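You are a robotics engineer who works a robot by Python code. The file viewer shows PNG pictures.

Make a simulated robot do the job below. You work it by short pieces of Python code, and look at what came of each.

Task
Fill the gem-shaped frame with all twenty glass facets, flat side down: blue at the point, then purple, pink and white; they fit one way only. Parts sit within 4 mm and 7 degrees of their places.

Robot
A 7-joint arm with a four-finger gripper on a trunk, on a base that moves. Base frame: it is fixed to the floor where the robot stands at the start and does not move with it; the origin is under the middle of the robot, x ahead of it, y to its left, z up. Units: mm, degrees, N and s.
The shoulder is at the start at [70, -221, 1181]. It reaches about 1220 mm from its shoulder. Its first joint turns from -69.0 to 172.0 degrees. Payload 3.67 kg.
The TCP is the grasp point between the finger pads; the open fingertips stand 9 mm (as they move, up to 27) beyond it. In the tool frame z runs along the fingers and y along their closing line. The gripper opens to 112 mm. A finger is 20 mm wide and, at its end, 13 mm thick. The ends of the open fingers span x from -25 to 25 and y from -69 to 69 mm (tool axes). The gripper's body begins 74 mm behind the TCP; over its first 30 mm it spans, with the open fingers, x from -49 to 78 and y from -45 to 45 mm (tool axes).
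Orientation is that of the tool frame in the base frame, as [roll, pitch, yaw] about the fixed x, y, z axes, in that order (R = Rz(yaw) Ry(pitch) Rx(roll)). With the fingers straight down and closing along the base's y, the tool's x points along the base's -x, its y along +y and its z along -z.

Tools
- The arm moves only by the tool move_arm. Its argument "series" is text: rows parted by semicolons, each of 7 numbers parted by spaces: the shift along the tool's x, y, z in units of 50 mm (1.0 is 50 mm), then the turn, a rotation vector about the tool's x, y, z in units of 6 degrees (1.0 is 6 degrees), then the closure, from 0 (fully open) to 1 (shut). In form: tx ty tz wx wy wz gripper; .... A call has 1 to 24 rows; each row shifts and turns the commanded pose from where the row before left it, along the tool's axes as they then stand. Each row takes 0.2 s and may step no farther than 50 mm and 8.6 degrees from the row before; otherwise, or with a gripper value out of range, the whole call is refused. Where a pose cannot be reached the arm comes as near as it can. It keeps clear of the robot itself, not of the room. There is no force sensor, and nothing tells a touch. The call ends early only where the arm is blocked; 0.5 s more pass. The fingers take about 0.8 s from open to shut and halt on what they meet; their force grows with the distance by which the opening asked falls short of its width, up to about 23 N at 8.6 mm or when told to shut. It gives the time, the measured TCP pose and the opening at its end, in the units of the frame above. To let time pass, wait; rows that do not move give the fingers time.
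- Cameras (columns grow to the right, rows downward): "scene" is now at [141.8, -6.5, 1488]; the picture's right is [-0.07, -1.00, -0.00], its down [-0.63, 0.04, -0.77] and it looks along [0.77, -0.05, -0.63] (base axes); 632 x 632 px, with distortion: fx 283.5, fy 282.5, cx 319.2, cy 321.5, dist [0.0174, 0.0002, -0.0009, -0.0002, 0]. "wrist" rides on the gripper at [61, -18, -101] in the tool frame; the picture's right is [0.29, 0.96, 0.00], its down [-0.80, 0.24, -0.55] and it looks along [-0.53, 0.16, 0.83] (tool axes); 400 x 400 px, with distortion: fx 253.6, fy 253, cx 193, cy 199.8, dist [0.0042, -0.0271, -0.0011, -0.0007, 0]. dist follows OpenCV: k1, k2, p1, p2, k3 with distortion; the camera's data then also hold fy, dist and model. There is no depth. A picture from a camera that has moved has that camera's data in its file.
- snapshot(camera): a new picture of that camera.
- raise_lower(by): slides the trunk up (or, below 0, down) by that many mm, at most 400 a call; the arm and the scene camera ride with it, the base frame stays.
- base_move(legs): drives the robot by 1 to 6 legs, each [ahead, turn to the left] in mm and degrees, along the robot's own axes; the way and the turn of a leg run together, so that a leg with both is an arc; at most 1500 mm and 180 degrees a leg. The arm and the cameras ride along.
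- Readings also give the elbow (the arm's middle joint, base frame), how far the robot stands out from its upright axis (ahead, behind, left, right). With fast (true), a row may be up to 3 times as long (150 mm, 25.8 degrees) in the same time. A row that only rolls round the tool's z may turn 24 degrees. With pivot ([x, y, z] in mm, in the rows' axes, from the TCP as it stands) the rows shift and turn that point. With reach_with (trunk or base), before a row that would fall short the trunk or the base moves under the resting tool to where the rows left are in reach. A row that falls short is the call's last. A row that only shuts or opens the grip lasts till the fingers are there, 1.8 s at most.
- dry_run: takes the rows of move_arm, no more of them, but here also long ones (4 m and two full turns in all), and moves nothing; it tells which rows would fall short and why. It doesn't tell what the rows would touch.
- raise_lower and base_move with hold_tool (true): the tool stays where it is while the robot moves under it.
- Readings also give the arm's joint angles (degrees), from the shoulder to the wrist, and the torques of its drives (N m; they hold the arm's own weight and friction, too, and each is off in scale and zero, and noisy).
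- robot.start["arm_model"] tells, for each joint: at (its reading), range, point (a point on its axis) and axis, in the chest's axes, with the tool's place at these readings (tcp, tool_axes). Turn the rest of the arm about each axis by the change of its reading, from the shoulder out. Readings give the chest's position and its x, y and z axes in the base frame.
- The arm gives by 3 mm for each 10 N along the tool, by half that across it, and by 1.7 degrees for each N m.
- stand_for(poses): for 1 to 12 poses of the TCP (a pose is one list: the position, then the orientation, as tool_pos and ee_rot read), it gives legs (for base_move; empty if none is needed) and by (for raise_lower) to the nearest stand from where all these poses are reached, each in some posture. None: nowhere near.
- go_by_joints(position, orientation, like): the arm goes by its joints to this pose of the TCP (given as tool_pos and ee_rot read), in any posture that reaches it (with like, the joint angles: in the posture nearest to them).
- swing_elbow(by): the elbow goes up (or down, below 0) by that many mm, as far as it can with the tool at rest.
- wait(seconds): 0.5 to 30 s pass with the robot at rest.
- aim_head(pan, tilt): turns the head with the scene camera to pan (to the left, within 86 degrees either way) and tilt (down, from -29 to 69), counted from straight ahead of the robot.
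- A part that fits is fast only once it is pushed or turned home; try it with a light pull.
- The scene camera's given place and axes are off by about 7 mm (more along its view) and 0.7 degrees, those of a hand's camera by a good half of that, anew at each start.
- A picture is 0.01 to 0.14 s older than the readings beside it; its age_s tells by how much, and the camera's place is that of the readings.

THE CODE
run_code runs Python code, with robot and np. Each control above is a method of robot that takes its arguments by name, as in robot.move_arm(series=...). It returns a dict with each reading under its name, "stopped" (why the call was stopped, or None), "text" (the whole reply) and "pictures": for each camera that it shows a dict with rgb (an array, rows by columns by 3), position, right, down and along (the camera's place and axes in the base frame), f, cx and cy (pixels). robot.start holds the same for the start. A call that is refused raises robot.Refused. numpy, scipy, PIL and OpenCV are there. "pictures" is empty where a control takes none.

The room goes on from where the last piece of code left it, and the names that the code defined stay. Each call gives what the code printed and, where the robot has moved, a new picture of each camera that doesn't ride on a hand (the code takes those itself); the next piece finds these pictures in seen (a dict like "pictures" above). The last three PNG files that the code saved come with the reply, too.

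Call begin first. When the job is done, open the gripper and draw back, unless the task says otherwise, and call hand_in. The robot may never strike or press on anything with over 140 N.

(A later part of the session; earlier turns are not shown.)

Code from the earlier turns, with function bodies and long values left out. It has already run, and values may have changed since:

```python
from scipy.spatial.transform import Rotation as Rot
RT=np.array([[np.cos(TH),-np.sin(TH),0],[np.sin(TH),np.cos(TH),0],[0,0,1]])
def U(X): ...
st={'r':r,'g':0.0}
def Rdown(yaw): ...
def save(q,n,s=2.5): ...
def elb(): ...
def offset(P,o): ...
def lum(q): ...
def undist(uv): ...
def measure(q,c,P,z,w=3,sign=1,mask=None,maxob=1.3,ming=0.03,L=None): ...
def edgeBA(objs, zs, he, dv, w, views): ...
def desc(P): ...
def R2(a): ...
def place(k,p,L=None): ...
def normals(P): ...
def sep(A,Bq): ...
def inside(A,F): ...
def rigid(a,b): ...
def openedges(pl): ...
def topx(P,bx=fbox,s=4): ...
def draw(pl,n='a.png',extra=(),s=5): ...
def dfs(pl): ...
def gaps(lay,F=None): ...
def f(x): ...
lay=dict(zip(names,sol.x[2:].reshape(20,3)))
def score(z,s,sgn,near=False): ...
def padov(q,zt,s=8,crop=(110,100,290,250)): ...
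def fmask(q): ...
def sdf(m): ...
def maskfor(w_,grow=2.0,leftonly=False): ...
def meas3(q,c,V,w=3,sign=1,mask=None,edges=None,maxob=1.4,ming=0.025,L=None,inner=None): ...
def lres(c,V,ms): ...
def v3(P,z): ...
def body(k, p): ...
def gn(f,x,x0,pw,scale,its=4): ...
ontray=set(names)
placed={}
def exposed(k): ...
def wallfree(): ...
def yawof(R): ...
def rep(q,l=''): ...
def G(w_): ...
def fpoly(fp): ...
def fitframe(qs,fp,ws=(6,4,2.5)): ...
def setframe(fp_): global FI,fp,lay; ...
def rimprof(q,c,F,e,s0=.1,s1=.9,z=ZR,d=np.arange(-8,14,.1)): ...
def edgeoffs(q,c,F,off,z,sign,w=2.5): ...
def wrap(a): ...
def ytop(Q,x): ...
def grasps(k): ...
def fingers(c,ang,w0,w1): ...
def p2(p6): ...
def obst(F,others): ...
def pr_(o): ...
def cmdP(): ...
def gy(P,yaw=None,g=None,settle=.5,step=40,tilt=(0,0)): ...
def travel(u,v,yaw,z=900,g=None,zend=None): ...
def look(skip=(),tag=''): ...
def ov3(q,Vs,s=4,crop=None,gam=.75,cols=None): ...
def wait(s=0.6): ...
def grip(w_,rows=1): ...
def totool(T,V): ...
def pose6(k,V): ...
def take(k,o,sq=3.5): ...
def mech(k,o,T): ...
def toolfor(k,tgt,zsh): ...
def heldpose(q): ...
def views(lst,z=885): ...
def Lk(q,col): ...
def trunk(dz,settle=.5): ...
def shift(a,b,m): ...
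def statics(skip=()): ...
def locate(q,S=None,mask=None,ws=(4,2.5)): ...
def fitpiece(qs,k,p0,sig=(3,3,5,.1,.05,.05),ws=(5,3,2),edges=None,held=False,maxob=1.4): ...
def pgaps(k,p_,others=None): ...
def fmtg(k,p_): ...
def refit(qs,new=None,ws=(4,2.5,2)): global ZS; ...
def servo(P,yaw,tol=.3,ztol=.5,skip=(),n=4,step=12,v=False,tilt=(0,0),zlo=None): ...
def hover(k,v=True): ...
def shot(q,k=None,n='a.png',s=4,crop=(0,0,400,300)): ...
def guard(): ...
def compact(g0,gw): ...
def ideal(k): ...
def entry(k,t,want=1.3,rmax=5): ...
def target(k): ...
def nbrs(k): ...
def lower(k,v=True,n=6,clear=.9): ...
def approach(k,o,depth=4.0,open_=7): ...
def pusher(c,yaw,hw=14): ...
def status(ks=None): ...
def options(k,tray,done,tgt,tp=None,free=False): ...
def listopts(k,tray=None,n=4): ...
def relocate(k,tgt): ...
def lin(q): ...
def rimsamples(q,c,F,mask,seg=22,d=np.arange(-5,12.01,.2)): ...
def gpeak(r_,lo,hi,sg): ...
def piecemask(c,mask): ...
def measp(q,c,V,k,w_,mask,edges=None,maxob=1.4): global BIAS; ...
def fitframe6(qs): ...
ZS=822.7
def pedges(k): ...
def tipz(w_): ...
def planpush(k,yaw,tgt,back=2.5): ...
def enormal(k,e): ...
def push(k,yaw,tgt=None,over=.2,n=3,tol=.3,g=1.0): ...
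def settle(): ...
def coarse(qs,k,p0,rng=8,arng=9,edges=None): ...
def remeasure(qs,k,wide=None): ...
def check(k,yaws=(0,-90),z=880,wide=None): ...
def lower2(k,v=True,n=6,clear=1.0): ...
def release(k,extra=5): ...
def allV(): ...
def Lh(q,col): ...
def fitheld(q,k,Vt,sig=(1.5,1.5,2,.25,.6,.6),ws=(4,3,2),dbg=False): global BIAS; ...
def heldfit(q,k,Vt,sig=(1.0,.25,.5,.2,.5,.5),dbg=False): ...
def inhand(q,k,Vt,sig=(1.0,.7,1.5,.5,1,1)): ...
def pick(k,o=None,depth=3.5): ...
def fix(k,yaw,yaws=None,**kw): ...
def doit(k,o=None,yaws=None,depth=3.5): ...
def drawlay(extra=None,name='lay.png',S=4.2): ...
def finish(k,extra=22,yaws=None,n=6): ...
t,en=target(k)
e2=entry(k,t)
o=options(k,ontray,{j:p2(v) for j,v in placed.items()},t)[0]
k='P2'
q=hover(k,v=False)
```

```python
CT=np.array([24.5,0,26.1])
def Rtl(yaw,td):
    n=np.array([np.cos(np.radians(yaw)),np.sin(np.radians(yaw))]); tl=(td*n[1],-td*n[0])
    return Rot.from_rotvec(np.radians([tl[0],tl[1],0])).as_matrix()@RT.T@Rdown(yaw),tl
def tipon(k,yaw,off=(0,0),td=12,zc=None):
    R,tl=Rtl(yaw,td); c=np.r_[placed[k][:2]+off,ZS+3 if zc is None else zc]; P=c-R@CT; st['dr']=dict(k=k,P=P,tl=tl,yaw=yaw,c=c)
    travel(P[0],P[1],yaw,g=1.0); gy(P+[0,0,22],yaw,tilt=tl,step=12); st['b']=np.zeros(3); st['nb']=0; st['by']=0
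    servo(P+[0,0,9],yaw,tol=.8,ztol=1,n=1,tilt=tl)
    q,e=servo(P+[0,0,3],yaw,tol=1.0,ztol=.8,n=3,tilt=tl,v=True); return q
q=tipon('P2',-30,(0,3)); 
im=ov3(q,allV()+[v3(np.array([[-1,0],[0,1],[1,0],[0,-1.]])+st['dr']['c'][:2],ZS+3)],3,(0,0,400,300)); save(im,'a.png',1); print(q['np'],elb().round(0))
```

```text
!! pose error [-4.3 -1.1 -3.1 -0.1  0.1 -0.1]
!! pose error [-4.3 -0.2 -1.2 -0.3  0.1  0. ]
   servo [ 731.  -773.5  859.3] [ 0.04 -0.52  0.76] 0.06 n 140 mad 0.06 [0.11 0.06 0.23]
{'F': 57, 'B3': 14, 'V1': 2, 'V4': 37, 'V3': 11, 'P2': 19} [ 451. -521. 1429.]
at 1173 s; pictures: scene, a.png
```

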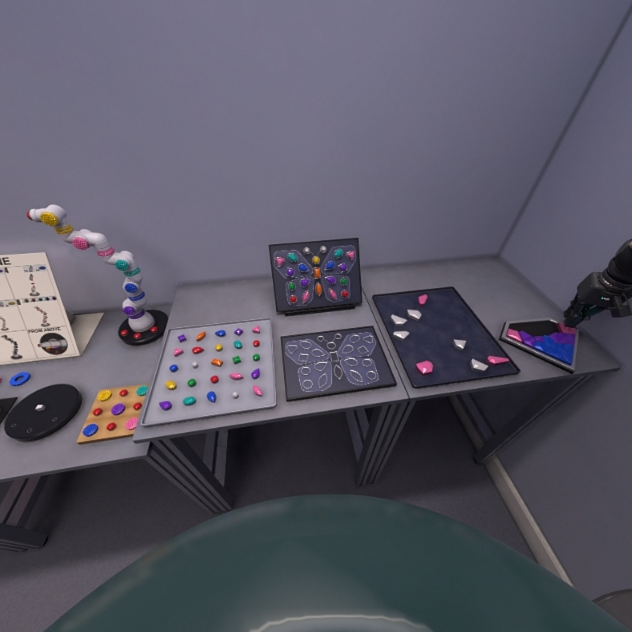

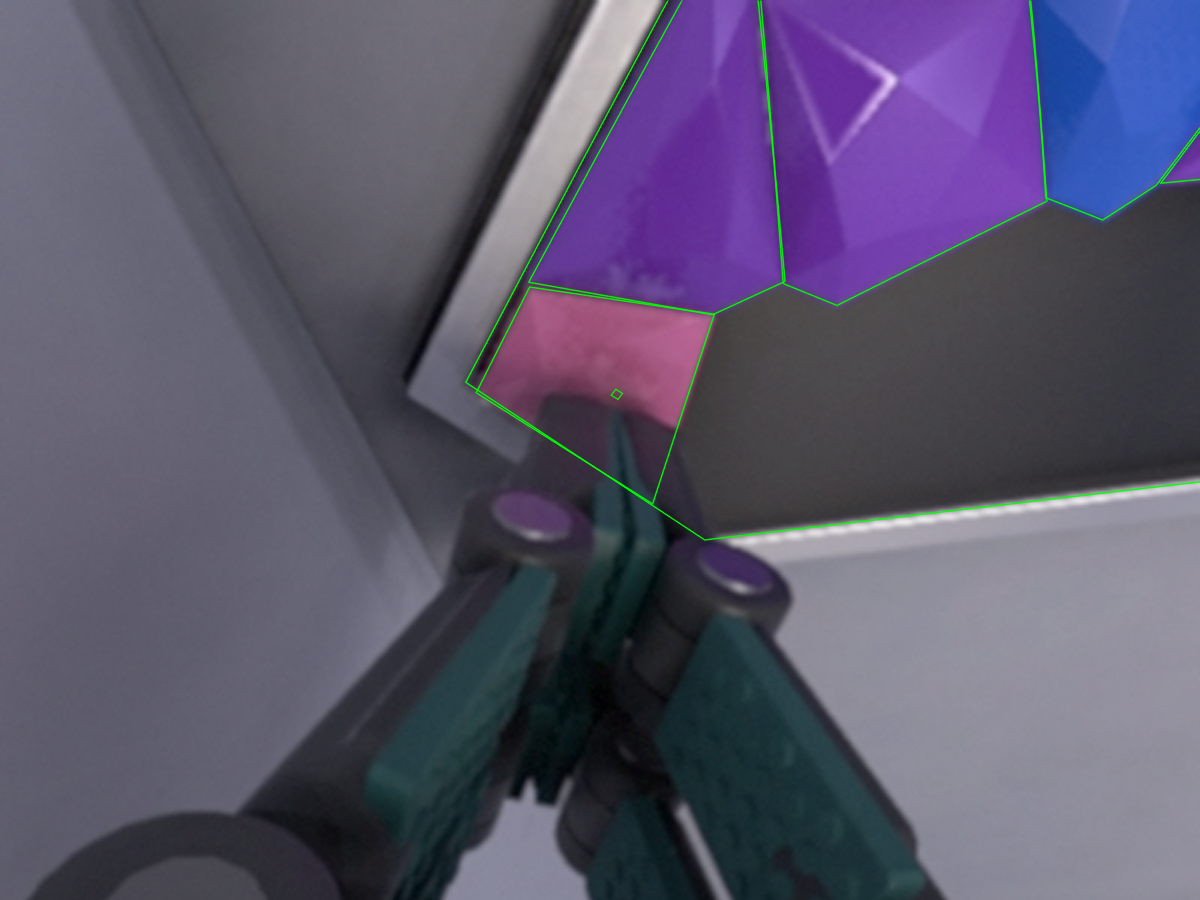

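```python
def press(dz=1.3):
    D=st['dr']; k=D['k']; gy(D['P']-[0,0,dz]+st['b'],D['yaw']+st['by'],tilt=D['tl'],step=3); q=look((k,)); D['T0']=q['T'][0].copy(); print('pressed',(q['T'][0]-D['P']).round(2),q['fit']); return q
def dragby(d):
    D=st['dr']; k=D['k']; gy(cmdP()+np.r_[d,0],D['yaw']+st['by'],tilt=D['tl'],step=1.2); q=look((k,)); m=q['T'][0]-D['T0']; print('tool moved',m.round(2),end=' ')
    if exposed(k):
        x,r,sd_=fitpiece(q,k,placed[k]+np.r_[m[:2],0,0,0,0]*.7,sig=(1.5,1.5,1.5,.05,.05,.05),ws=(4,2.5),edges=exposed(k)); print('piece',(x-placed[k])[:3].round(2),len(r),sd_[:3].round(2)); D['x']=x
    else: print(); D['x']=placed[k]+np.r_[m[:2],0,0,0,0]
    return q
def tipoff():
    D=st['dr']; k=D['k']; P=cmdP(); gy(P+[0,0,8],D['yaw']+st['by'],tilt=D['tl'],step=4,settle=0); gy(P+[0,0,30],D['yaw'],step=12,settle=0)
    if 'x' in D: placed[k]=np.r_[D['x'][:3],ZS,0,0]
q=press(); a=ov3(q,allV(),4,(100,60,300,200)); q=dragby([1.3,-1.7]); b=ov3(q,allV(),4,(100,60,300,200)); save(np.vstack([a,b]),'a.png',1)
```

```text
pressed [ 0.67 -0.54 -1.28] (116, 0.07, array([0.14, 0.12, 0.27]))
!! pose error [-4.6 -0.5 -1.3 -0.3  0.1  0. ]
tool moved [ 1.03 -0.91  0.28] piece [ 0.94 -0.15 -0.11] 18 [1.37 0.63 0.58]
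at 1176 s; pictures: scene, a.png
```

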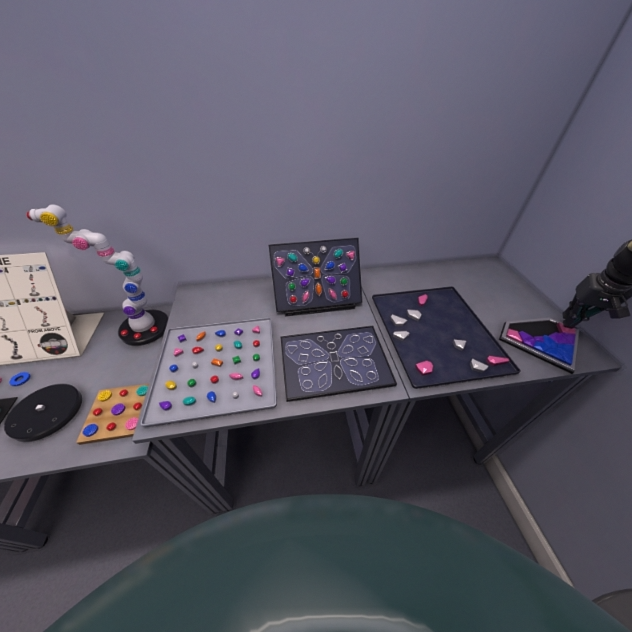

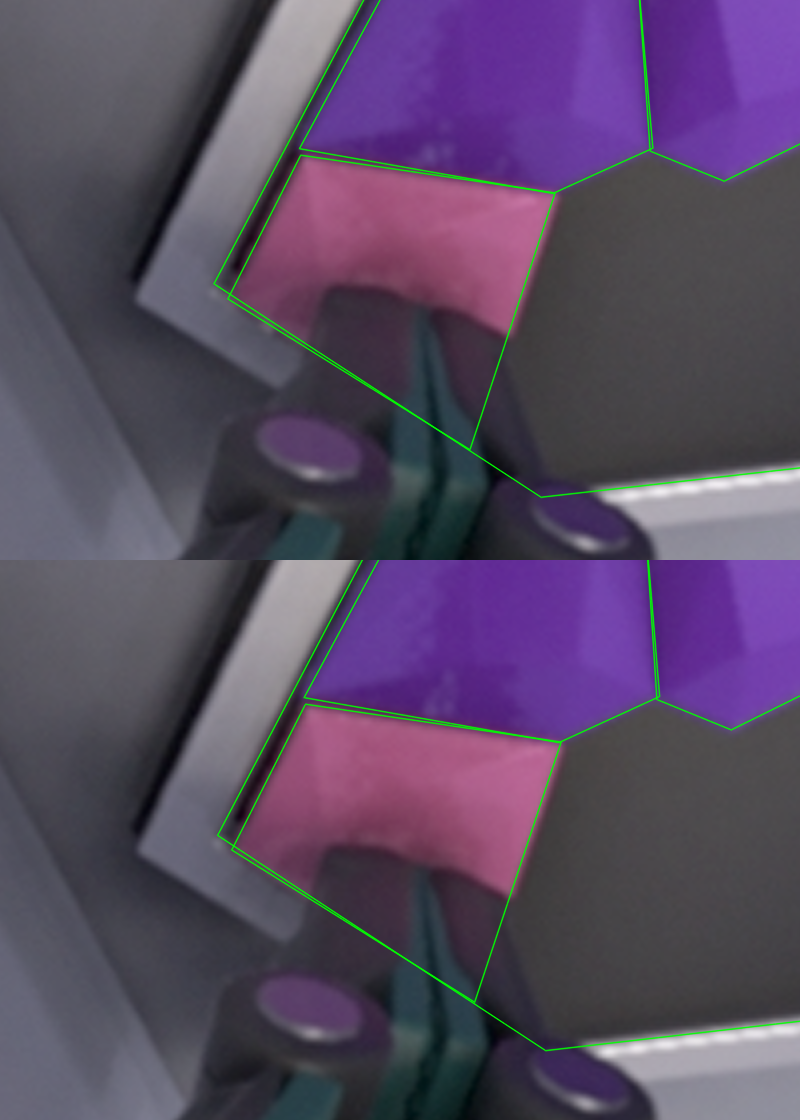

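```python
D=st['dr']; D.pop('x')
for i in range(3):
    gy(cmdP()-[0,0,1.0],D['yaw']+st['by'],tilt=D['tl'],step=2); q=look(('P2',)); print((cmdP()-st['b']-D['P']).round(2),(q['T'][0]-D['P']).round(2),(U(q['tool'][0])-D['P']).round(2),np.round(st['r'].get('joint torques',st['r'].get('torques',[0])),1))
    if (q['T'][0]-(cmdP()-st['b']))[2]>1.0: break
print(st['r'].keys()); save(ov3(q,allV(),4,(100,60,300,200)),'a.png',1)
```

```text
[ 1.3 -1.7 -2.3] [ 2.03 -1.43 -1.28] [ 0.66 -2.33 -2.82] [ 38.6 -20.9   2.  -12.4  -0.3  -0.   -0.1]
dict_keys(['stopped', 'text', 't', 'tool_pos', 'ee_rot', 'width', 'joint angles', 'joint torques', 'elbow', 'trunk travel left (down, up)', 'robot x, y, heading', 'stands out', 'chest position', 'chest axes', 'head pan, tilt', 'pictures'])
at 1177 s; pictures: scene, a.png
```

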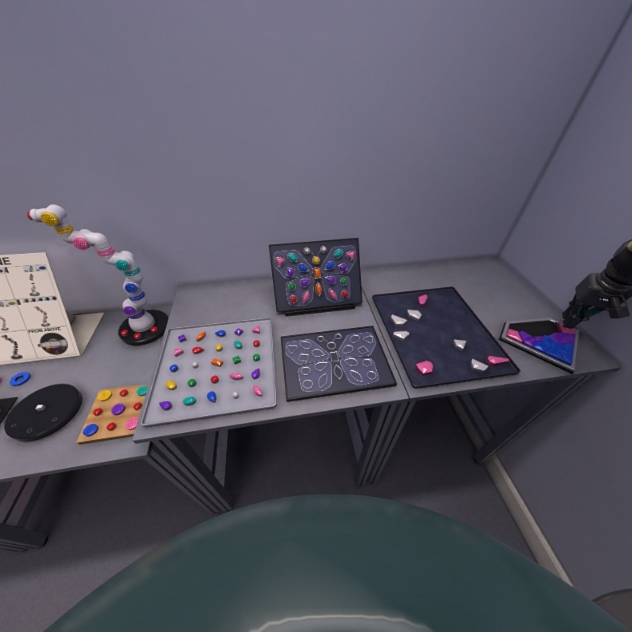

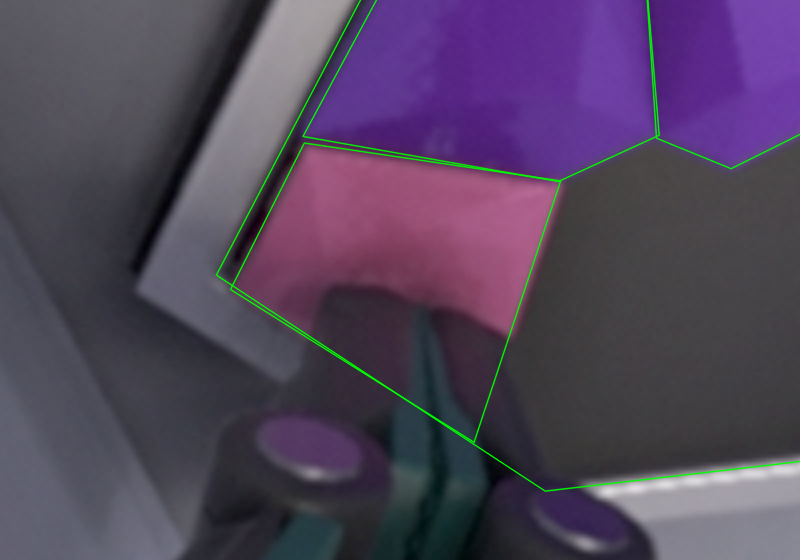

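```python
gy(cmdP()-[0,0,.9],D['yaw']+st['by'],tilt=D['tl'],step=2); q=look(('P2',)); print((cmdP()-st['b']-D['P']).round(2),(q['T'][0]-D['P']).round(2),np.round(st['r']['joint torques'],1)); D['T0']=q['T'][0].copy()
a=ov3(q,allV(),4,(100,60,300,200)); q=dragby([1.3,-1.6]); print(np.round(st['r']['joint torques'],1)); b=ov3(q,allV(),4,(100,60,300,200)); save(np.vstack([a,b]),'a.png',1)
```

```text
[ 1.3 -1.7 -3.2] [ 2.04 -1.4  -1.29] [ 38.6 -20.6   1.5 -12.6  -0.3   0.2  -0.2]
tool moved [ 0.95 -1.26 -0.11] piece [ 0.68 -0.85 -0.08] 19 [1.37 0.62 0.54]
[ 37.1 -19.8   1.2 -11.4  -0.3   0.3  -0.1]
at 1178 s; pictures: scene, a.png
```

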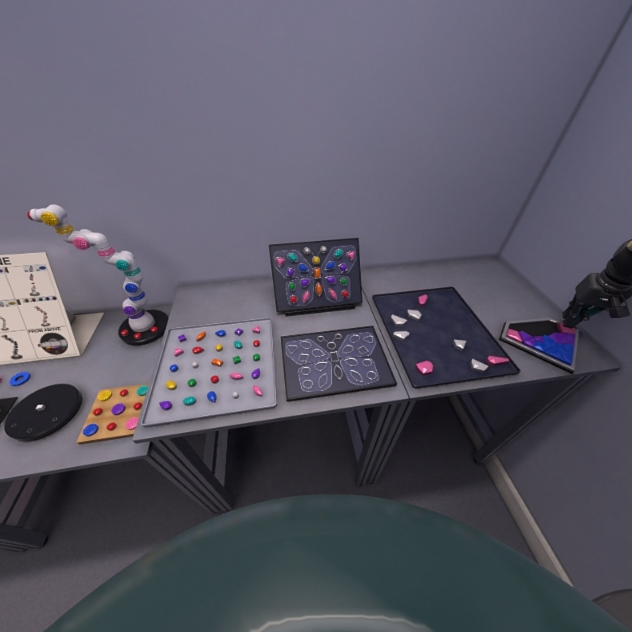

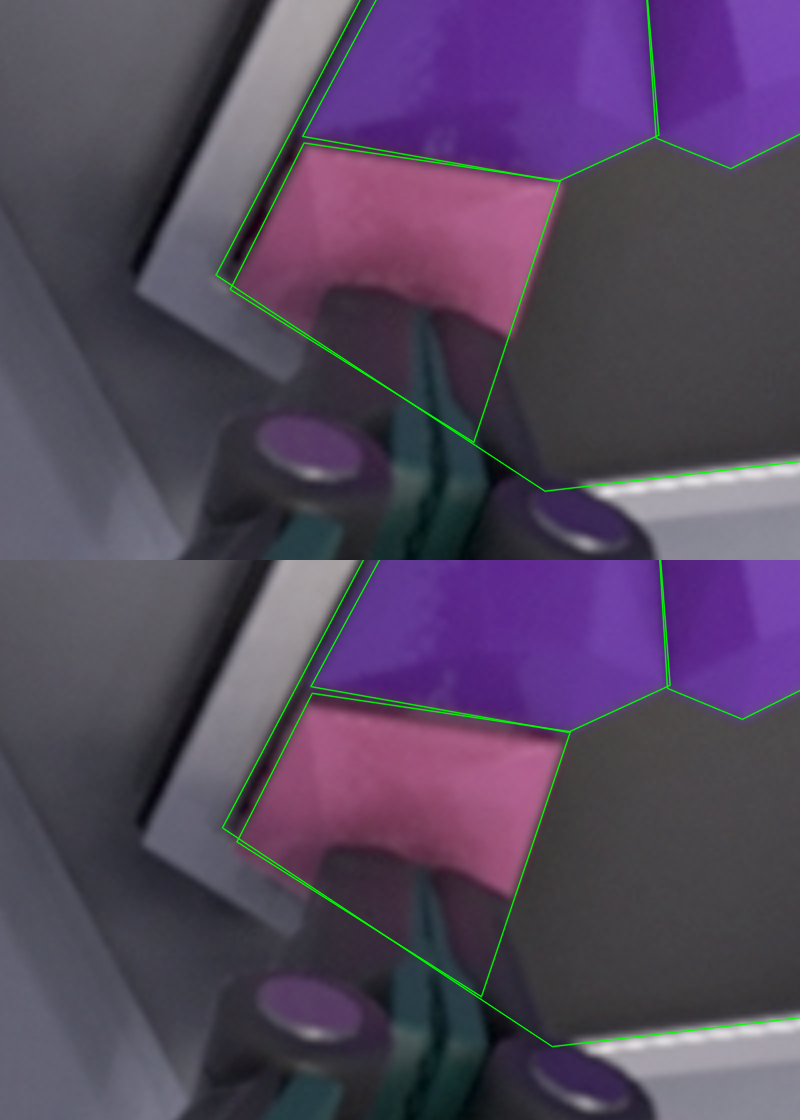

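```python
q=dragby([.55,-.75]); m=q['T'][0]-D['T0']; D['x']=placed['P2']+np.r_[m[:2],0,0,0,0]; tipoff()
CT=np.array([24.5,0,24.8])
check('P2',(0,-90)); status(['P2','V3','V4'])
```

```text
tool moved [ 1.43 -1.77  0.16] piece [ 1.02 -1.21  0.02] 19 [1.37 0.62 0.54]
   P2 moved [-0.29  0.19 -0.13] 54
refit n 348 mad 0.05 frame [-0.06 -0.02  0.03] ZS 822.69 new z/tilt [ 0.08  0.03 -0.15] [0.76 2.45 1.38] moved {'P2': [-0.02, -0.05, 0.01]}
P2 off nominal [-0.79  0.4 ] 1.32 deg V3:2.47/1.65 w1:-0.24/0.25 w2:0.82/1.66
P2 [-0.53  0.28] 1.3 ideal [ 0.41 -0.57] V3:2.69/1.91 w1:-0.13/0.35 w2:0.57/1.40
V3 [-1.87  0.92] -0.1 ideal [-1.2   0.38] B1:0.13/-0.04 P2:1.91/2.69 V4:0.33/-0.32 w1:-0.23/-0.37
V4 [-1.4   0.05] -0.9 ideal [-0.6  -0.14] B3:0.21/-0.17 B1:0.46/1.10 V3:-0.32/0.33
at 1188 s; pictures: scene, a.png
```

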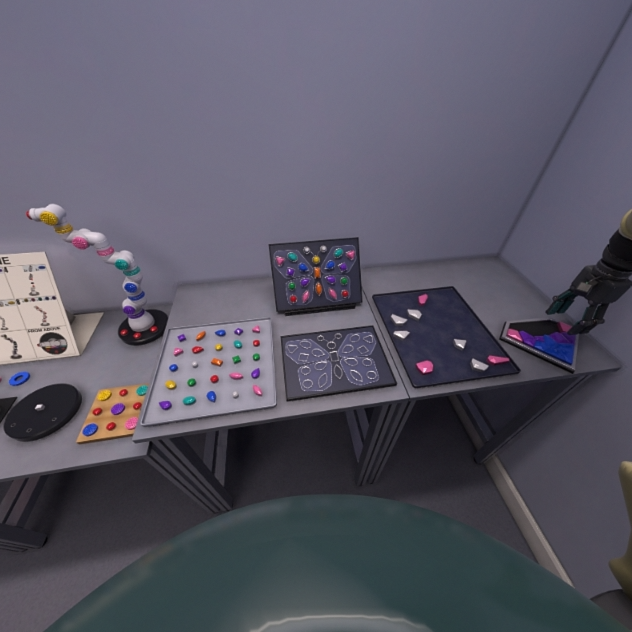

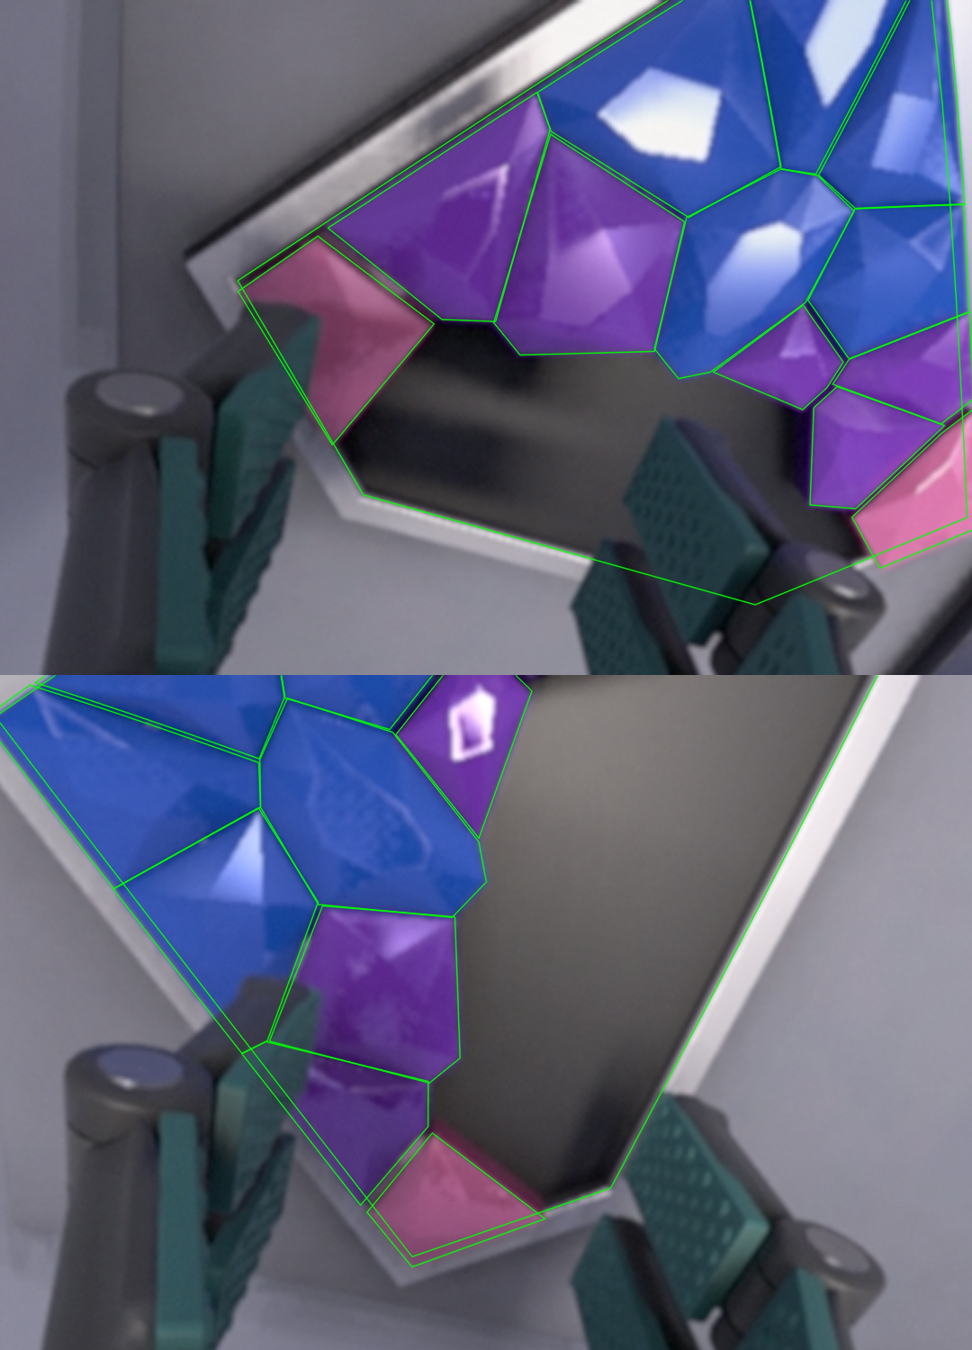

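```python
def plan(k,i=0):
    listopts(k); t,en=target(k); print('target',(t-lay[k]).round(2),fmtg(k,t)); print('entry',(en-lay[k]).round(2),fmtg(k,en))
    o=options(k,ontray,{j:p2(v) for j,v in placed.items()},t)[i]; drawlay(fingers(o['c1'],o['y1'],o['w'],o['w'])); return o
o=plan('P5')
```

```text
P5 e 4 pad w 23.4 m 8.3 pm 7.0 span 45.3 off 2.8 cl 3.8 tin -2.9 h 14.0 y0 -109.1 y1 -49.2 sc 8.9
   P5 e 2 pad w 24.8 m 1.8 pm 7.0 span 38.8 off 0.4 cl 8.8 tin 8.5 h 14.0 y0 -85.6 y1 -25.6 sc 3.4
   P5 e 0 pad w 51.7 m 3.2 pm 8.0 span 9.8 off 17.5 cl 3.4 tin -13.4 h 14.0 y0 -2.5 y1 57.5 sc 0.7
   P5 e 4 gap w 21.1 m 10.6 pm 5.0 span 33.6 off -8.9 cl -6.6 tin 2.2 h 14.0 y0 -109.1 y1 -49.2 sc -39.5
target [-0.98  0.47  0.  ] V4:1.00/0.88 V3:1.44/1.50 P2:0.21/1.07 w2:1.41/1.33
entry [0.11 1.35 0.  ] V4:1.44/1.32 V3:2.71/2.77 P2:1.47/2.33 w2:1.39/1.31
at 1188 s; pictures: lay.png
```

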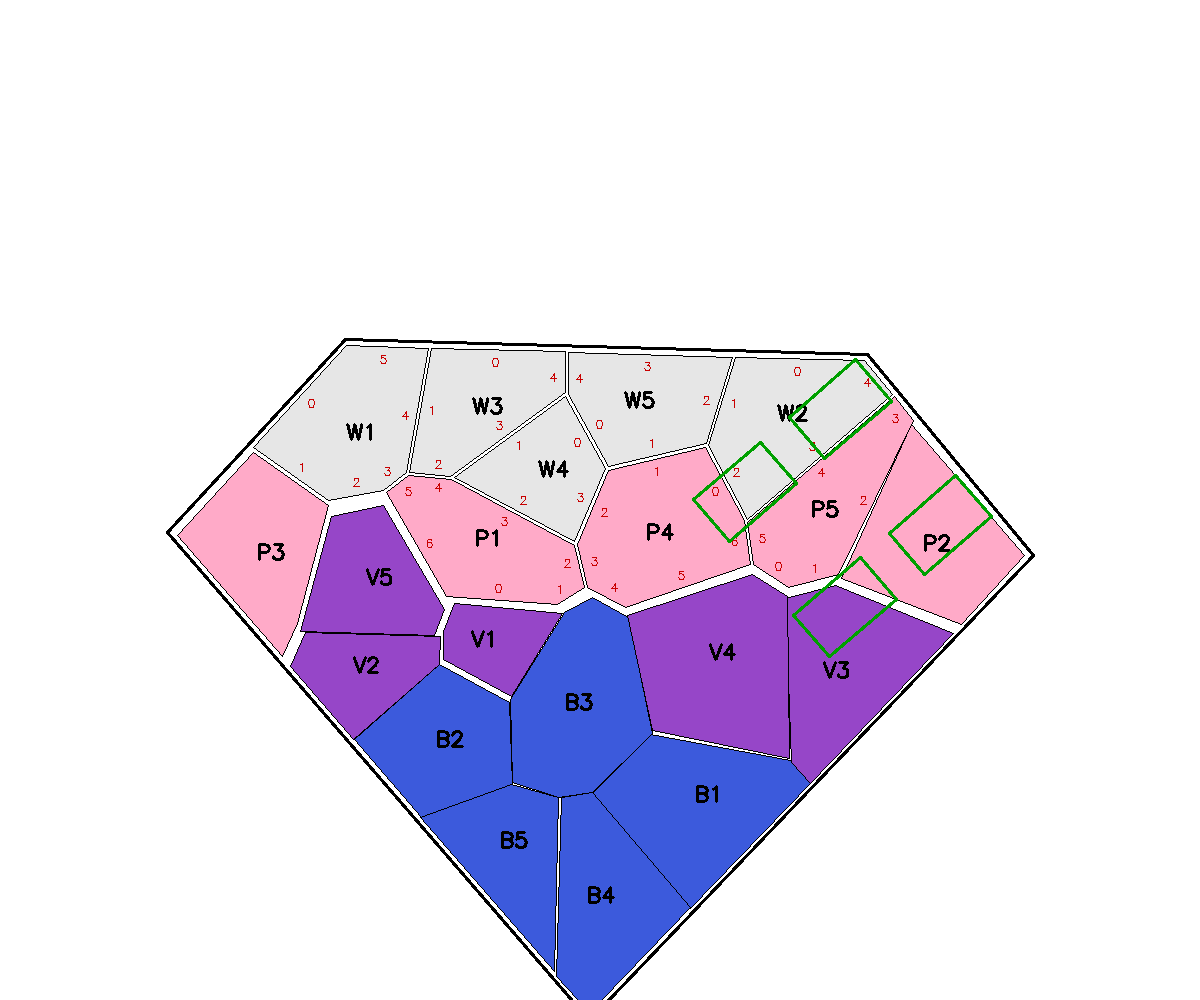

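```python
k='P5'; pick(k,o); q=hover(k,v=False); print('elbow',elb().round(0))
save(ov3(q,allV()+[body(k,heldpose(q))],3,(0,0,400,300)),'b.png',.8)
```

```text
P5 e 4 pad w 23.4 m 8.3 pm 7.0 span 45.3 off 2.8 cl 3.8 tin -2.9 h 14.0 y0 -109.1 y1 -49.2 sc 8.9
!! pose error [-4.5 -1.6 -1.7 -0.1  0.1  0.3]
P5 moved [-0.01 -0.04 -0.1 ] 96 0.1 | !! pose error [-4.4 -1.  -2.2 -0.1  0.   0.2]
at grasp [-0.21 -0.23 -0.8 ] (177, 0.05)
closed w 23.7 of 23.4 shift [ 0.03  0.35 -0.19] 94 0.2 [0.05 0.1  0.19]
lifted w 23.7 slip [ 0.05  0.02  0.21 -0.47  0.05 -1.45] 69 0.19 [0.29 0.1  0.27 0.37 0.99 0.64] shoulder z in tool 22.86
in hand vs grasp model [-0.17 -0.36  0.03 -0.06 -0.06 -0.06] 69 0.16 [0.19 0.07 0.23] | at closing [-0.34 -0.13  0.02]
target [-0.98  0.47] V4:1.00/0.88 V3:1.44/1.50 P2:0.21/1.07 w2:1.41/1.33 | entry [1.09 0.88] V4:1.44/1.32 V3:2.71/2.77 P2:1.47/2.33 w2:1.39/1.31
slip [-0.08  0.43 -0.61 -0.07  0.   -0.32] 54 {'F': 52, 'B3': 14, 'V1': 21, 'V4': 27, 'V5': 28} w 23.7
elbow [ 506. -481. 1414.]
at 1217 s; pictures: scene, h.png, b.png
```

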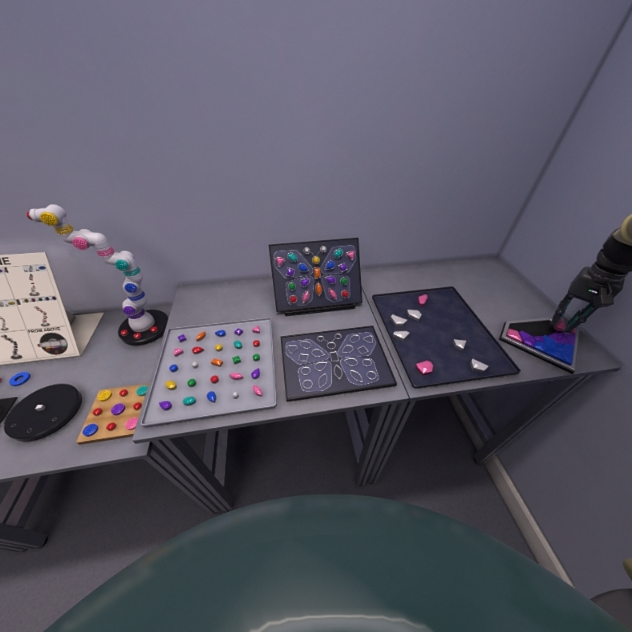

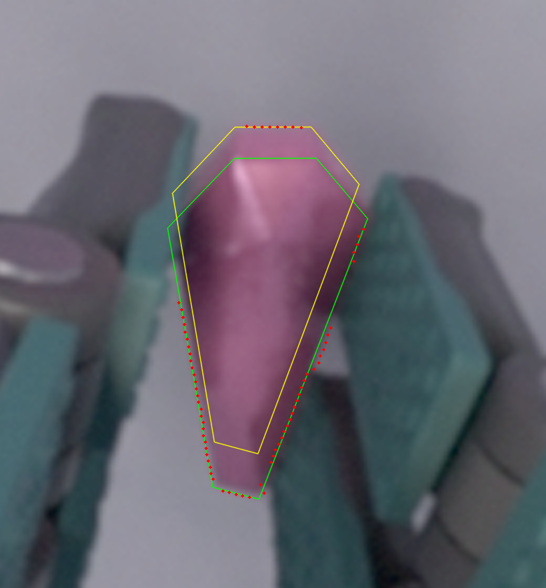

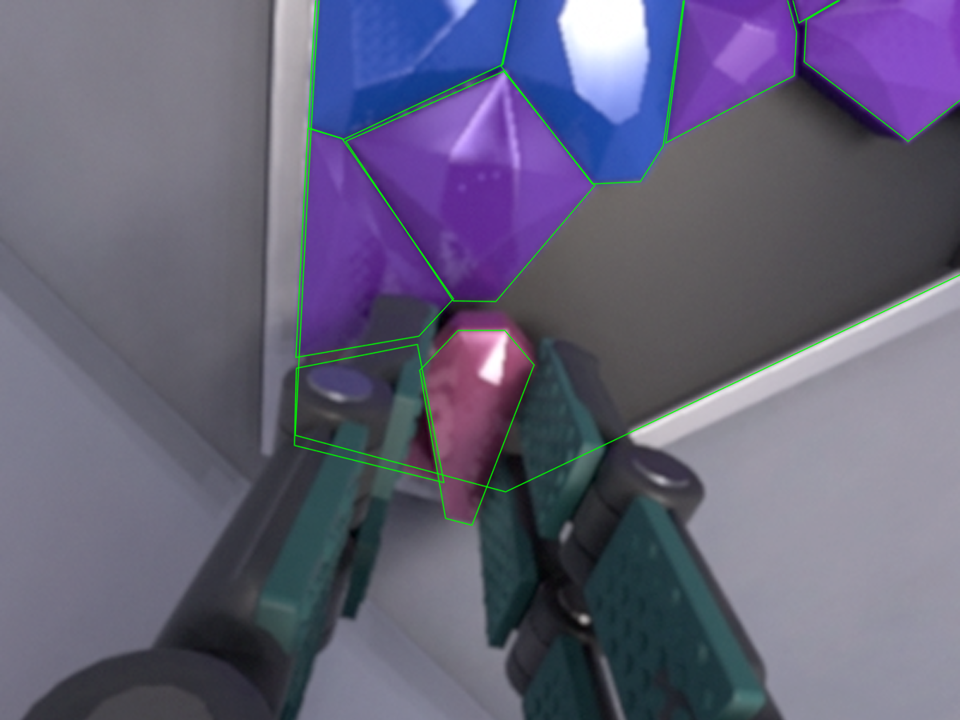

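```python
finish('P5',extra=20,n=4)
```

```text
obstacle 14 drop 8.0
   servo [ 724.9 -746.7  858.4] [ 0.27 -0.54 -0.65] -0.11 n 143 mad 0.05 [0.07 0.1  0.25]
!! pose error [-4.5 -1.6 -0.5  0.   0.3  0.1]
in mouth [-0.47 -0.11  0.09] slip [-0.03  0.42 -0.5  -0.28 -0.05 -0.05] V4:0.99/0.89 V3:2.12/2.20 P2:1.09/2.03 w2:1.69/1.60
tool at opening [ 0.4  -0.06  0.48]
!! pose error [-4.9  1.1 -1.  -0.1 -0.  -0. ]
   P5 moved [ 2.4   0.18 -2.27] 68
refit n 347 mad 0.06 frame [-0.03 -0.02  0.02] ZS 822.68 new z/tilt [ 0.   -0.31  1.55] [0.52 2.02 2.07] moved {'P5': [0.2, -0.15, 0.02]}
P5 off nominal [2.13 1.3 ] -2.14 deg V4:3.01/3.31 V3:4.73/5.29 P2:1.24/3.76 w2:-0.02/-0.39
P5 [2.05 1.35] -2.1 ideal [3.03 0.88] V4:2.90/3.18 V3:4.23/4.81 P2:1.27/3.72 w2:0.07/-0.29
V4 [-1.42  0.02] -0.8 ideal [-0.62 -0.17] B3:0.30/-0.13 B1:0.49/1.07 V3:-0.13/0.54 P5:3.18/2.90
V3 [-1.37  0.7 ] 0.1 ideal [-0.69  0.16] B1:0.70/0.51 P2:1.40/2.09 P5:4.81/4.23 V4:0.54/-0.13 w1:-0.10/-0.13
P2 [-0.51  0.31] 1.3 ideal [ 0.43 -0.54] P5:3.72/1.27 V3:2.09/1.40 w1:-0.10/0.37 w2:0.58/1.39
[(4, 41), (5, 98)]
at 1230 s; pictures: scene, b.png, a.png
```

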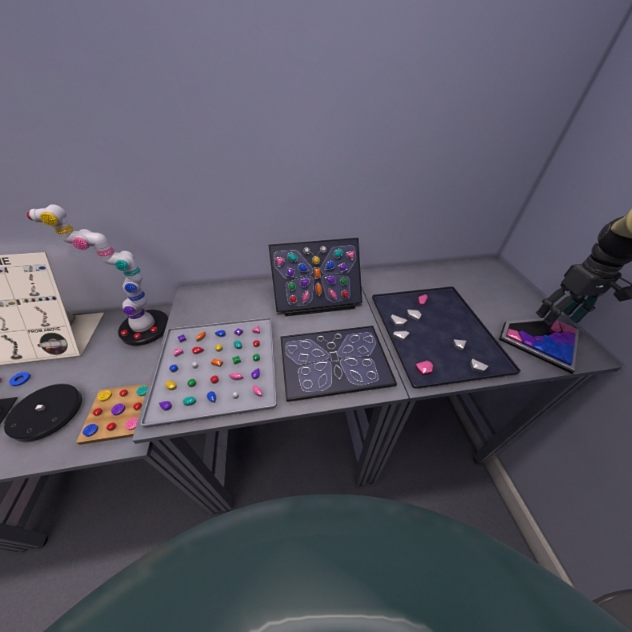

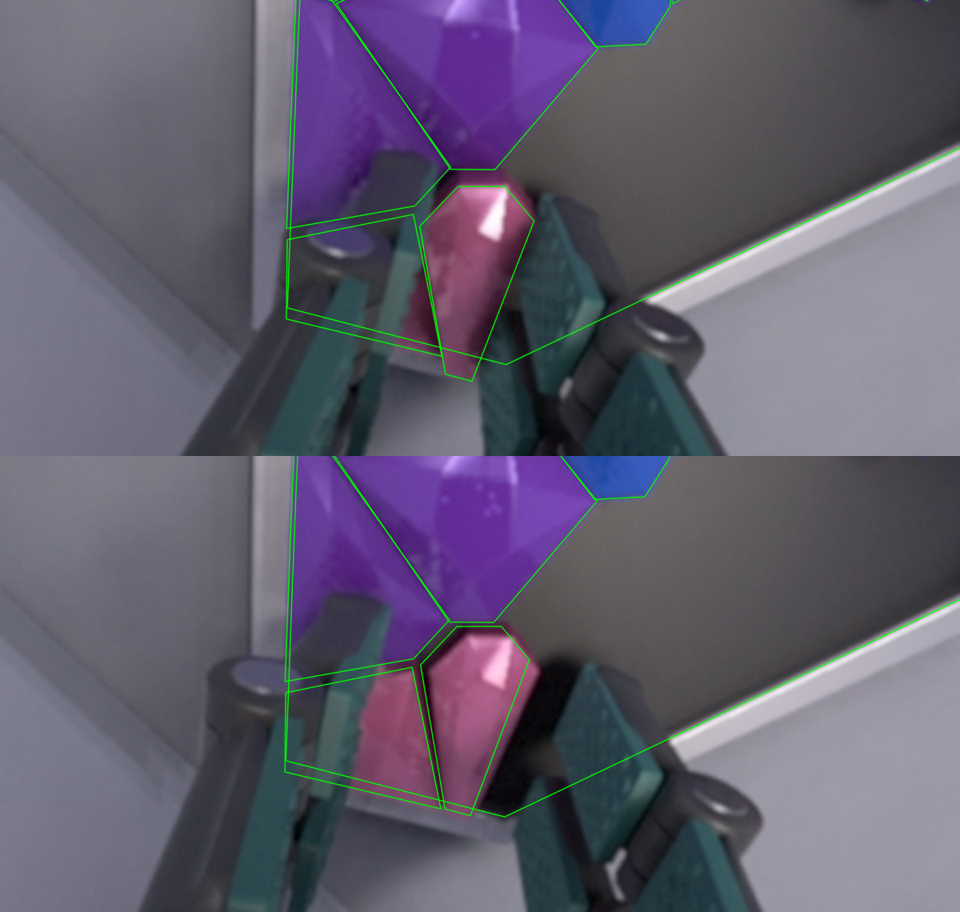

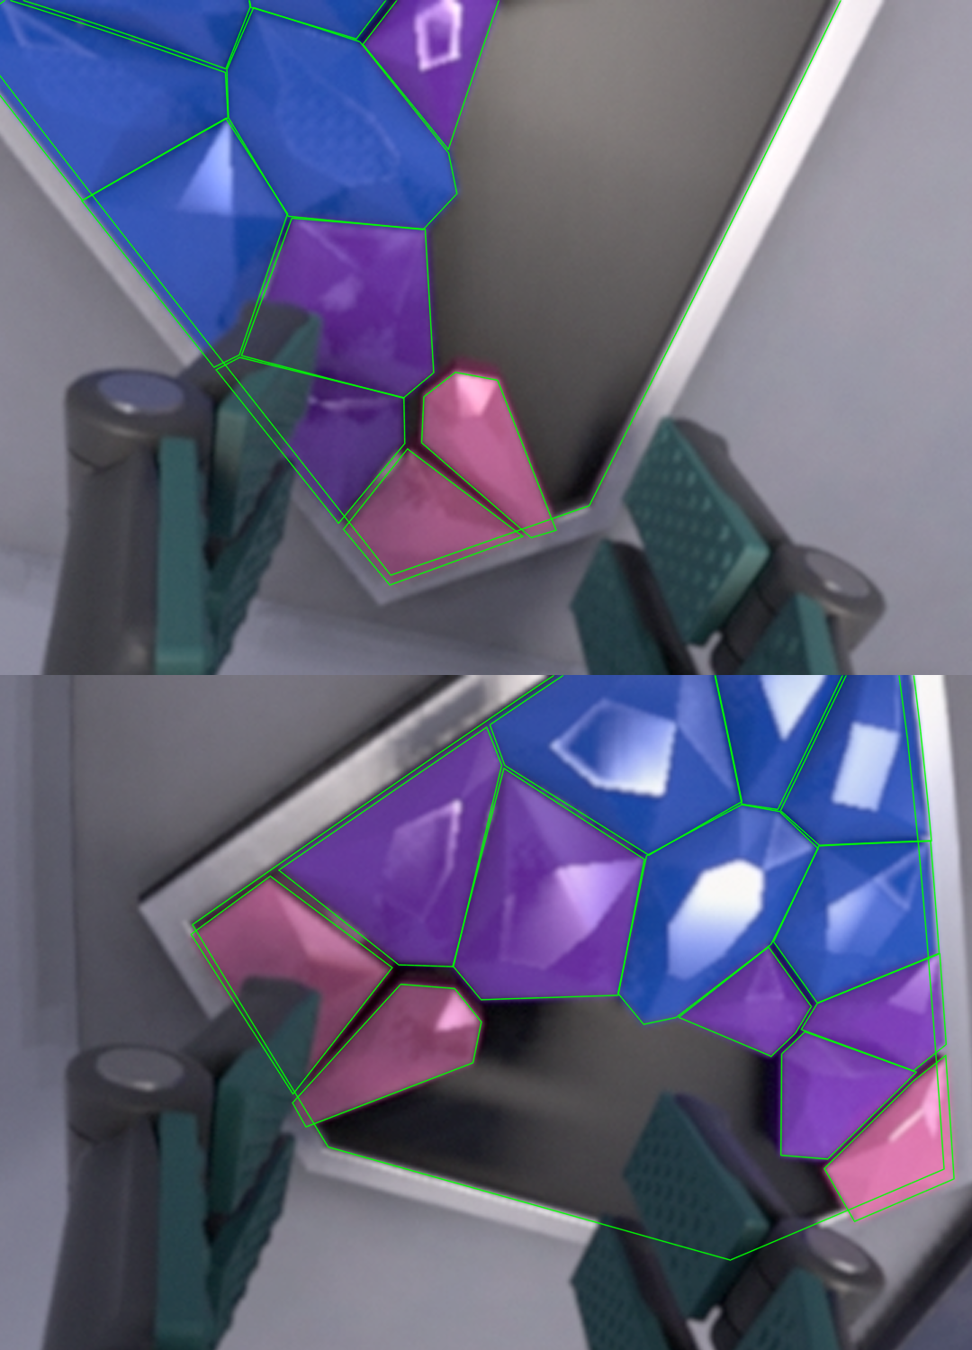

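```python
tg=lay['P5']+np.array([-1.0,.5,np.radians(.3)]); print(fmtg('P5',tg)); fix('P5',enormal('P5',4),tgt=tg,yaws=(0,-90))
```

```text
V4:0.97/0.85 V3:0.98/1.05 P2:0.26/1.04 w2:1.45/1.38
push P5 score 8.0 clearance 9.0 yaw 41
  down [-0.27  0.05 -0.14]
  tool [-0.06 -0.9   1.61] piece [-0.02 -1.38  0.89] rem -0.47 [0.13 0.09 0.24] 28
   P5 moved [ 0.09 -0.25  0.06] 71
refit n 349 mad 0.06 frame [ 0.03 -0.02  0.01] ZS 822.67 new z/tilt [-0.31 -0.37  1.9 ] [0.51 2.04 1.95] moved {'P5': [0.1, -0.08, -0.02]}
P5 off nominal [-0.86 -1.19] 1.22 deg V4:2.13/1.85 V3:0.68/0.55 P2:-0.79/-0.67 w2:0.11/0.15
P5 [-0.84 -1.17] 1.2 ideal [ 0.14 -1.64] V4:2.10/1.83 V3:0.60/0.49 P2:-0.13/-0.27 w2:0.10/0.15
V4 [-1.51 -0.02] -0.8 ideal [-0.7  -0.21] B3:0.35/-0.11 B1:0.48/1.07 V3:-0.11/0.58 P5:1.83/2.10
V3 [-1.29  0.63] 0.1 ideal [-0.61  0.09] B1:0.89/0.70 P2:2.08/2.55 P5:0.49/0.60 V4:0.58/-0.11 w1:-0.10/-0.11
P2 [-0.09 -0.43] 0.9 ideal [ 0.85 -1.28] P5:-0.27/-0.13 V3:2.55/2.08 w1:-0.27/0.04 w2:-0.13/0.39
at 1252 s; pictures: scene, a.png
```

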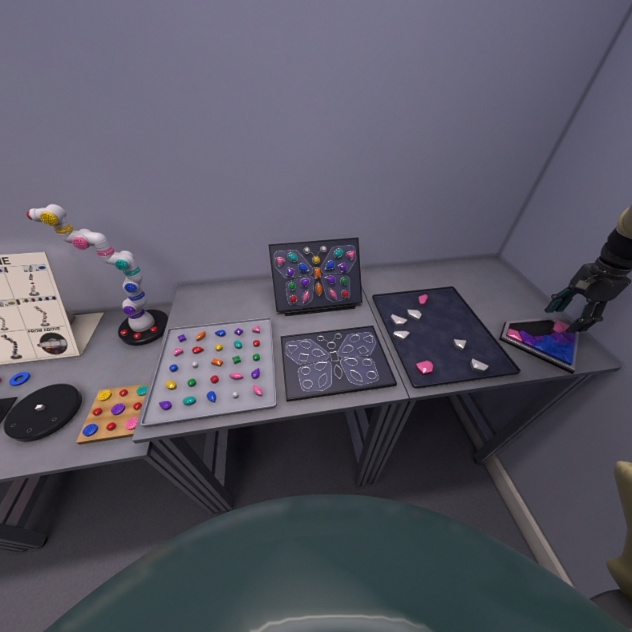

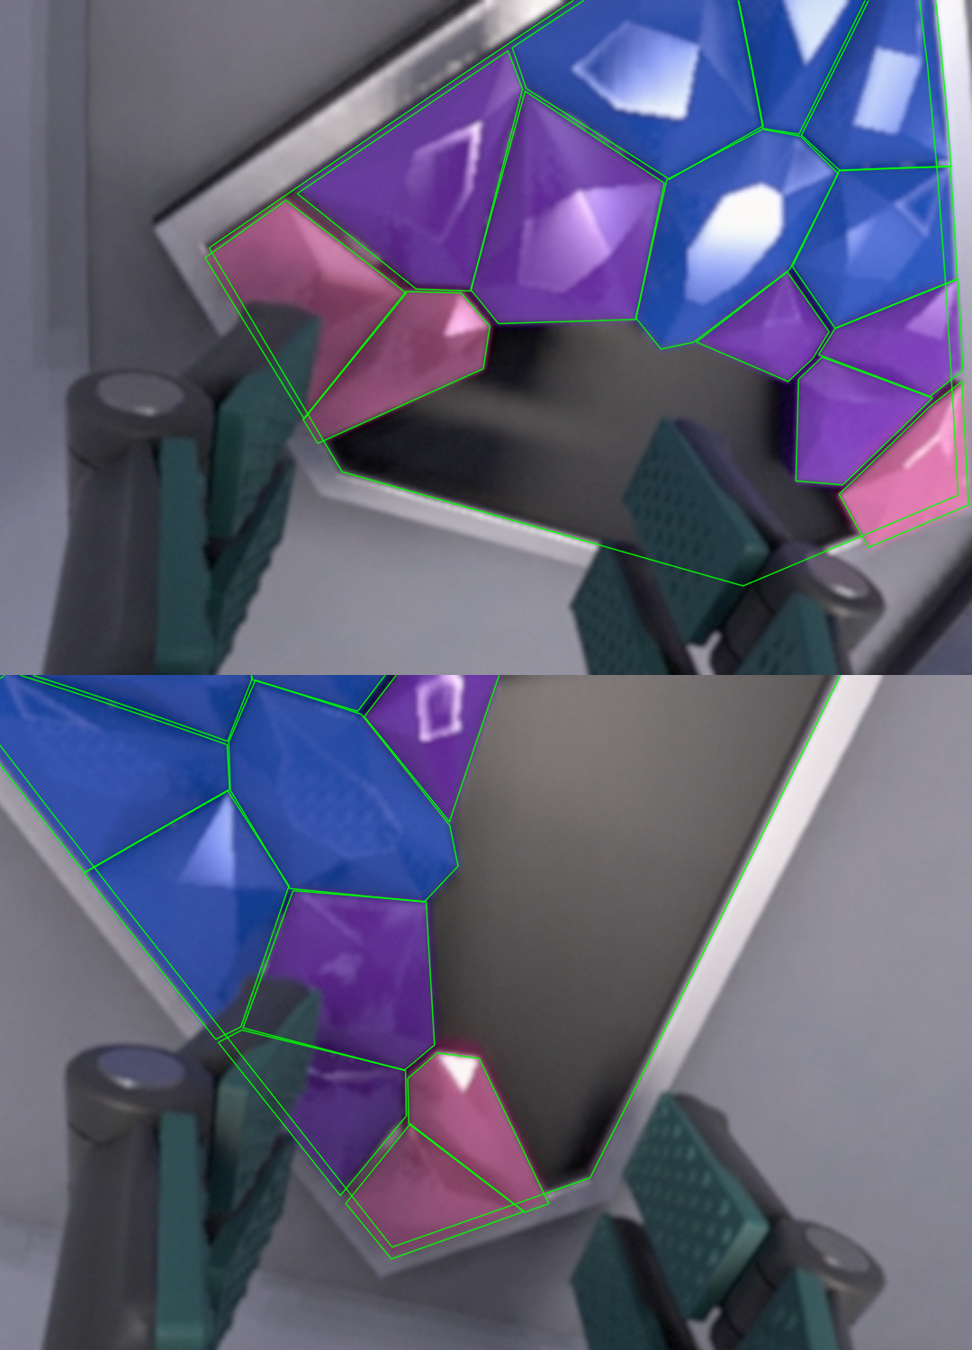

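```python
o=plan('P4')
```

```text
P4 e 5 pad w 32.2 m 6.9 pm 4.0 span 31.5 off -1.6 cl 20.0 tin 6.0 h 14.0 y0 101.4 y1 -70.8 sc 8.1
   P4 e 5 pad w 32.2 m 6.9 pm 4.0 span 31.5 off -1.6 cl 20.0 tin 6.0 h 14.0 y0 -78.6 y1 109.2 sc 7.7
   P4 e 0 pad w 40.4 m 3.2 pm 4.0 span 19.8 off -4.8 cl 20.0 tin 4.2 h 14.0 y0 -160.1 y1 27.7 sc 3.3
   P4 e 0 pad w 40.4 m 3.2 pm 4.0 span 19.8 off -4.8 cl 20.0 tin 4.2 h 14.0 y0 19.9 y1 -152.3 sc 3.2
target [-1.11 -0.    0.  ] B3:0.70/0.38 V4:1.41/0.99 P5:1.99/2.22
entry [-0.27 -0.55  0.  ] B3:1.70/1.38 V4:2.03/1.61 P5:1.33/1.56
at 1252 s; pictures: lay.png
```

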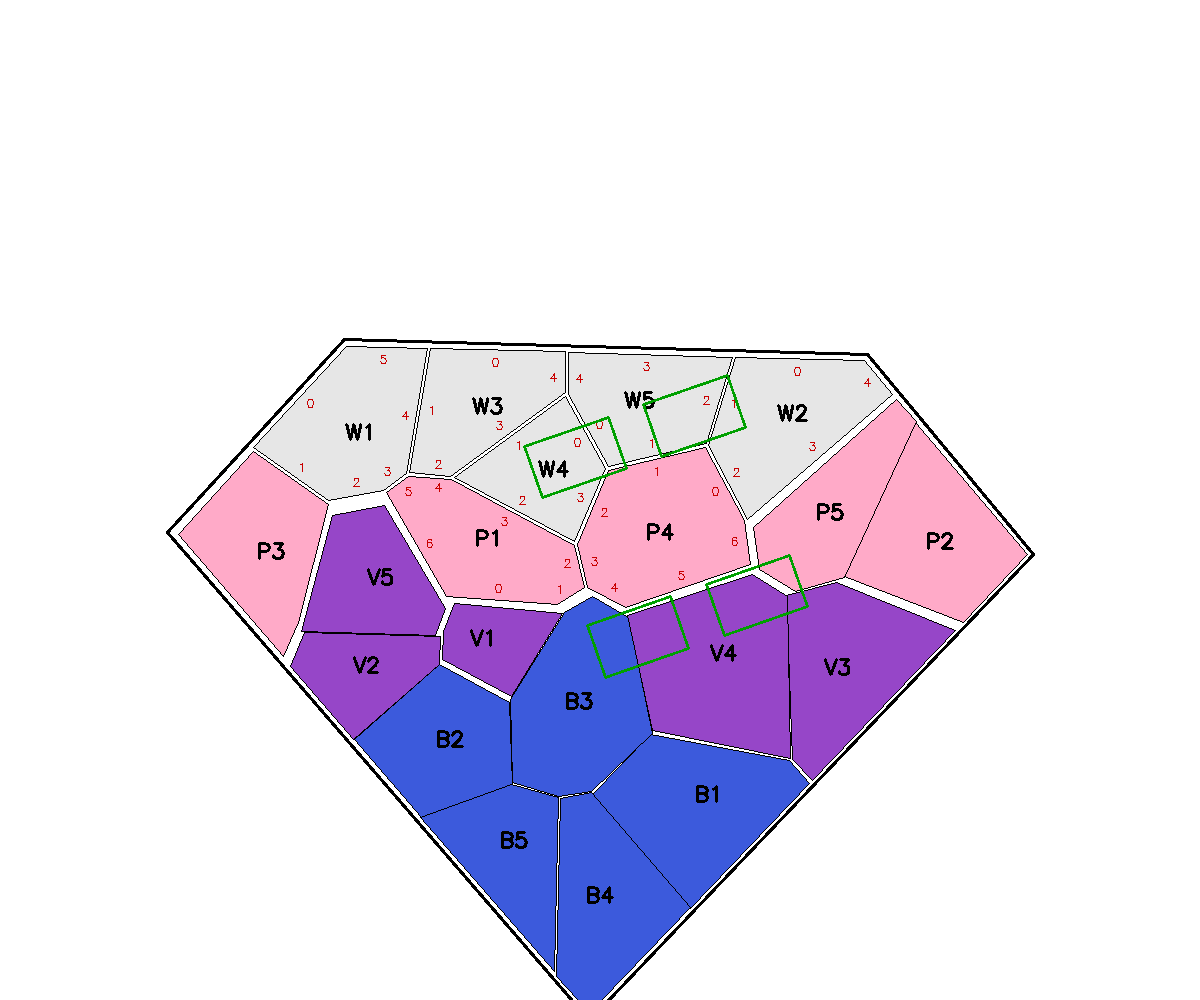

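```python
k='P4'; pick(k,o); q=hover(k,v=False); print('elbow',elb().round(0))
save(ov3(q,allV()+[body(k,heldpose(q))],3,(0,0,400,300)),'b.png',.8)
```

```text
P4 e 5 pad w 32.2 m 6.9 pm 4.0 span 31.5 off -1.6 cl 20.0 tin 6.0 h 14.0 y0 101.4 y1 -70.8 sc 8.1
!! pose error [-5.4 -1.8 -2.1 -0.3 -0.1  0.2]
P4 moved [-0.65 -0.75 -0.08] 67 0.07 | !! pose error [-3.9  0.1 -2.3 -0.3 -0.1  0.4]
!! pose error [-4.4  0.6 -1.3 -0.2 -0.2  0.2]
!! pose error [-4.9  0.8 -0.4 -0.2 -0.2  0.2]
at grasp [-0.08  0.78  1.07] (0, 0)
closed w 31.9 of 32.2 shift [-0.44  1.48  0.3 ] 72 0.11 [0.07 0.07 0.38]
!! pose error [-4.3 -0.5 -2.4 -0.   0.   0.4]
lifted w 31.9 slip [ 0.14 -0.05 -0.33 -0.13 -0.44  0.49] 58 0.08 [0.25 0.16 0.57 0.38 0.79 0.86] shoulder z in tool 23.74
!! pose error [-4.8  0.5 -1.6 -0.2  0.1 -0. ]
in hand vs grasp model [ 1.3   0.55  0.26  0.21  0.09 -0.18] 60 0.18 [0.16 0.1  0.37] | at closing [ 1.55  0.32 -0.  ]
target [-1.11 -0.  ] B3:0.70/0.38 V4:1.41/0.99 P5:1.99/2.22 | entry [ 0.84 -0.54] B3:1.70/1.38 V4:2.03/1.61 P5:1.33/1.56
slip [ 0.39 -0.54 -0.18 -0.39 -0.45  0.6 ] 55 {'F': 65, 'B3': 6, 'V1': 22, 'V5': 35, 'P3': 18, 'P5': 20} w 32.4
elbow [ 579. -370. 1399.]
at 1289 s; pictures: scene, h.png, b.png
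```

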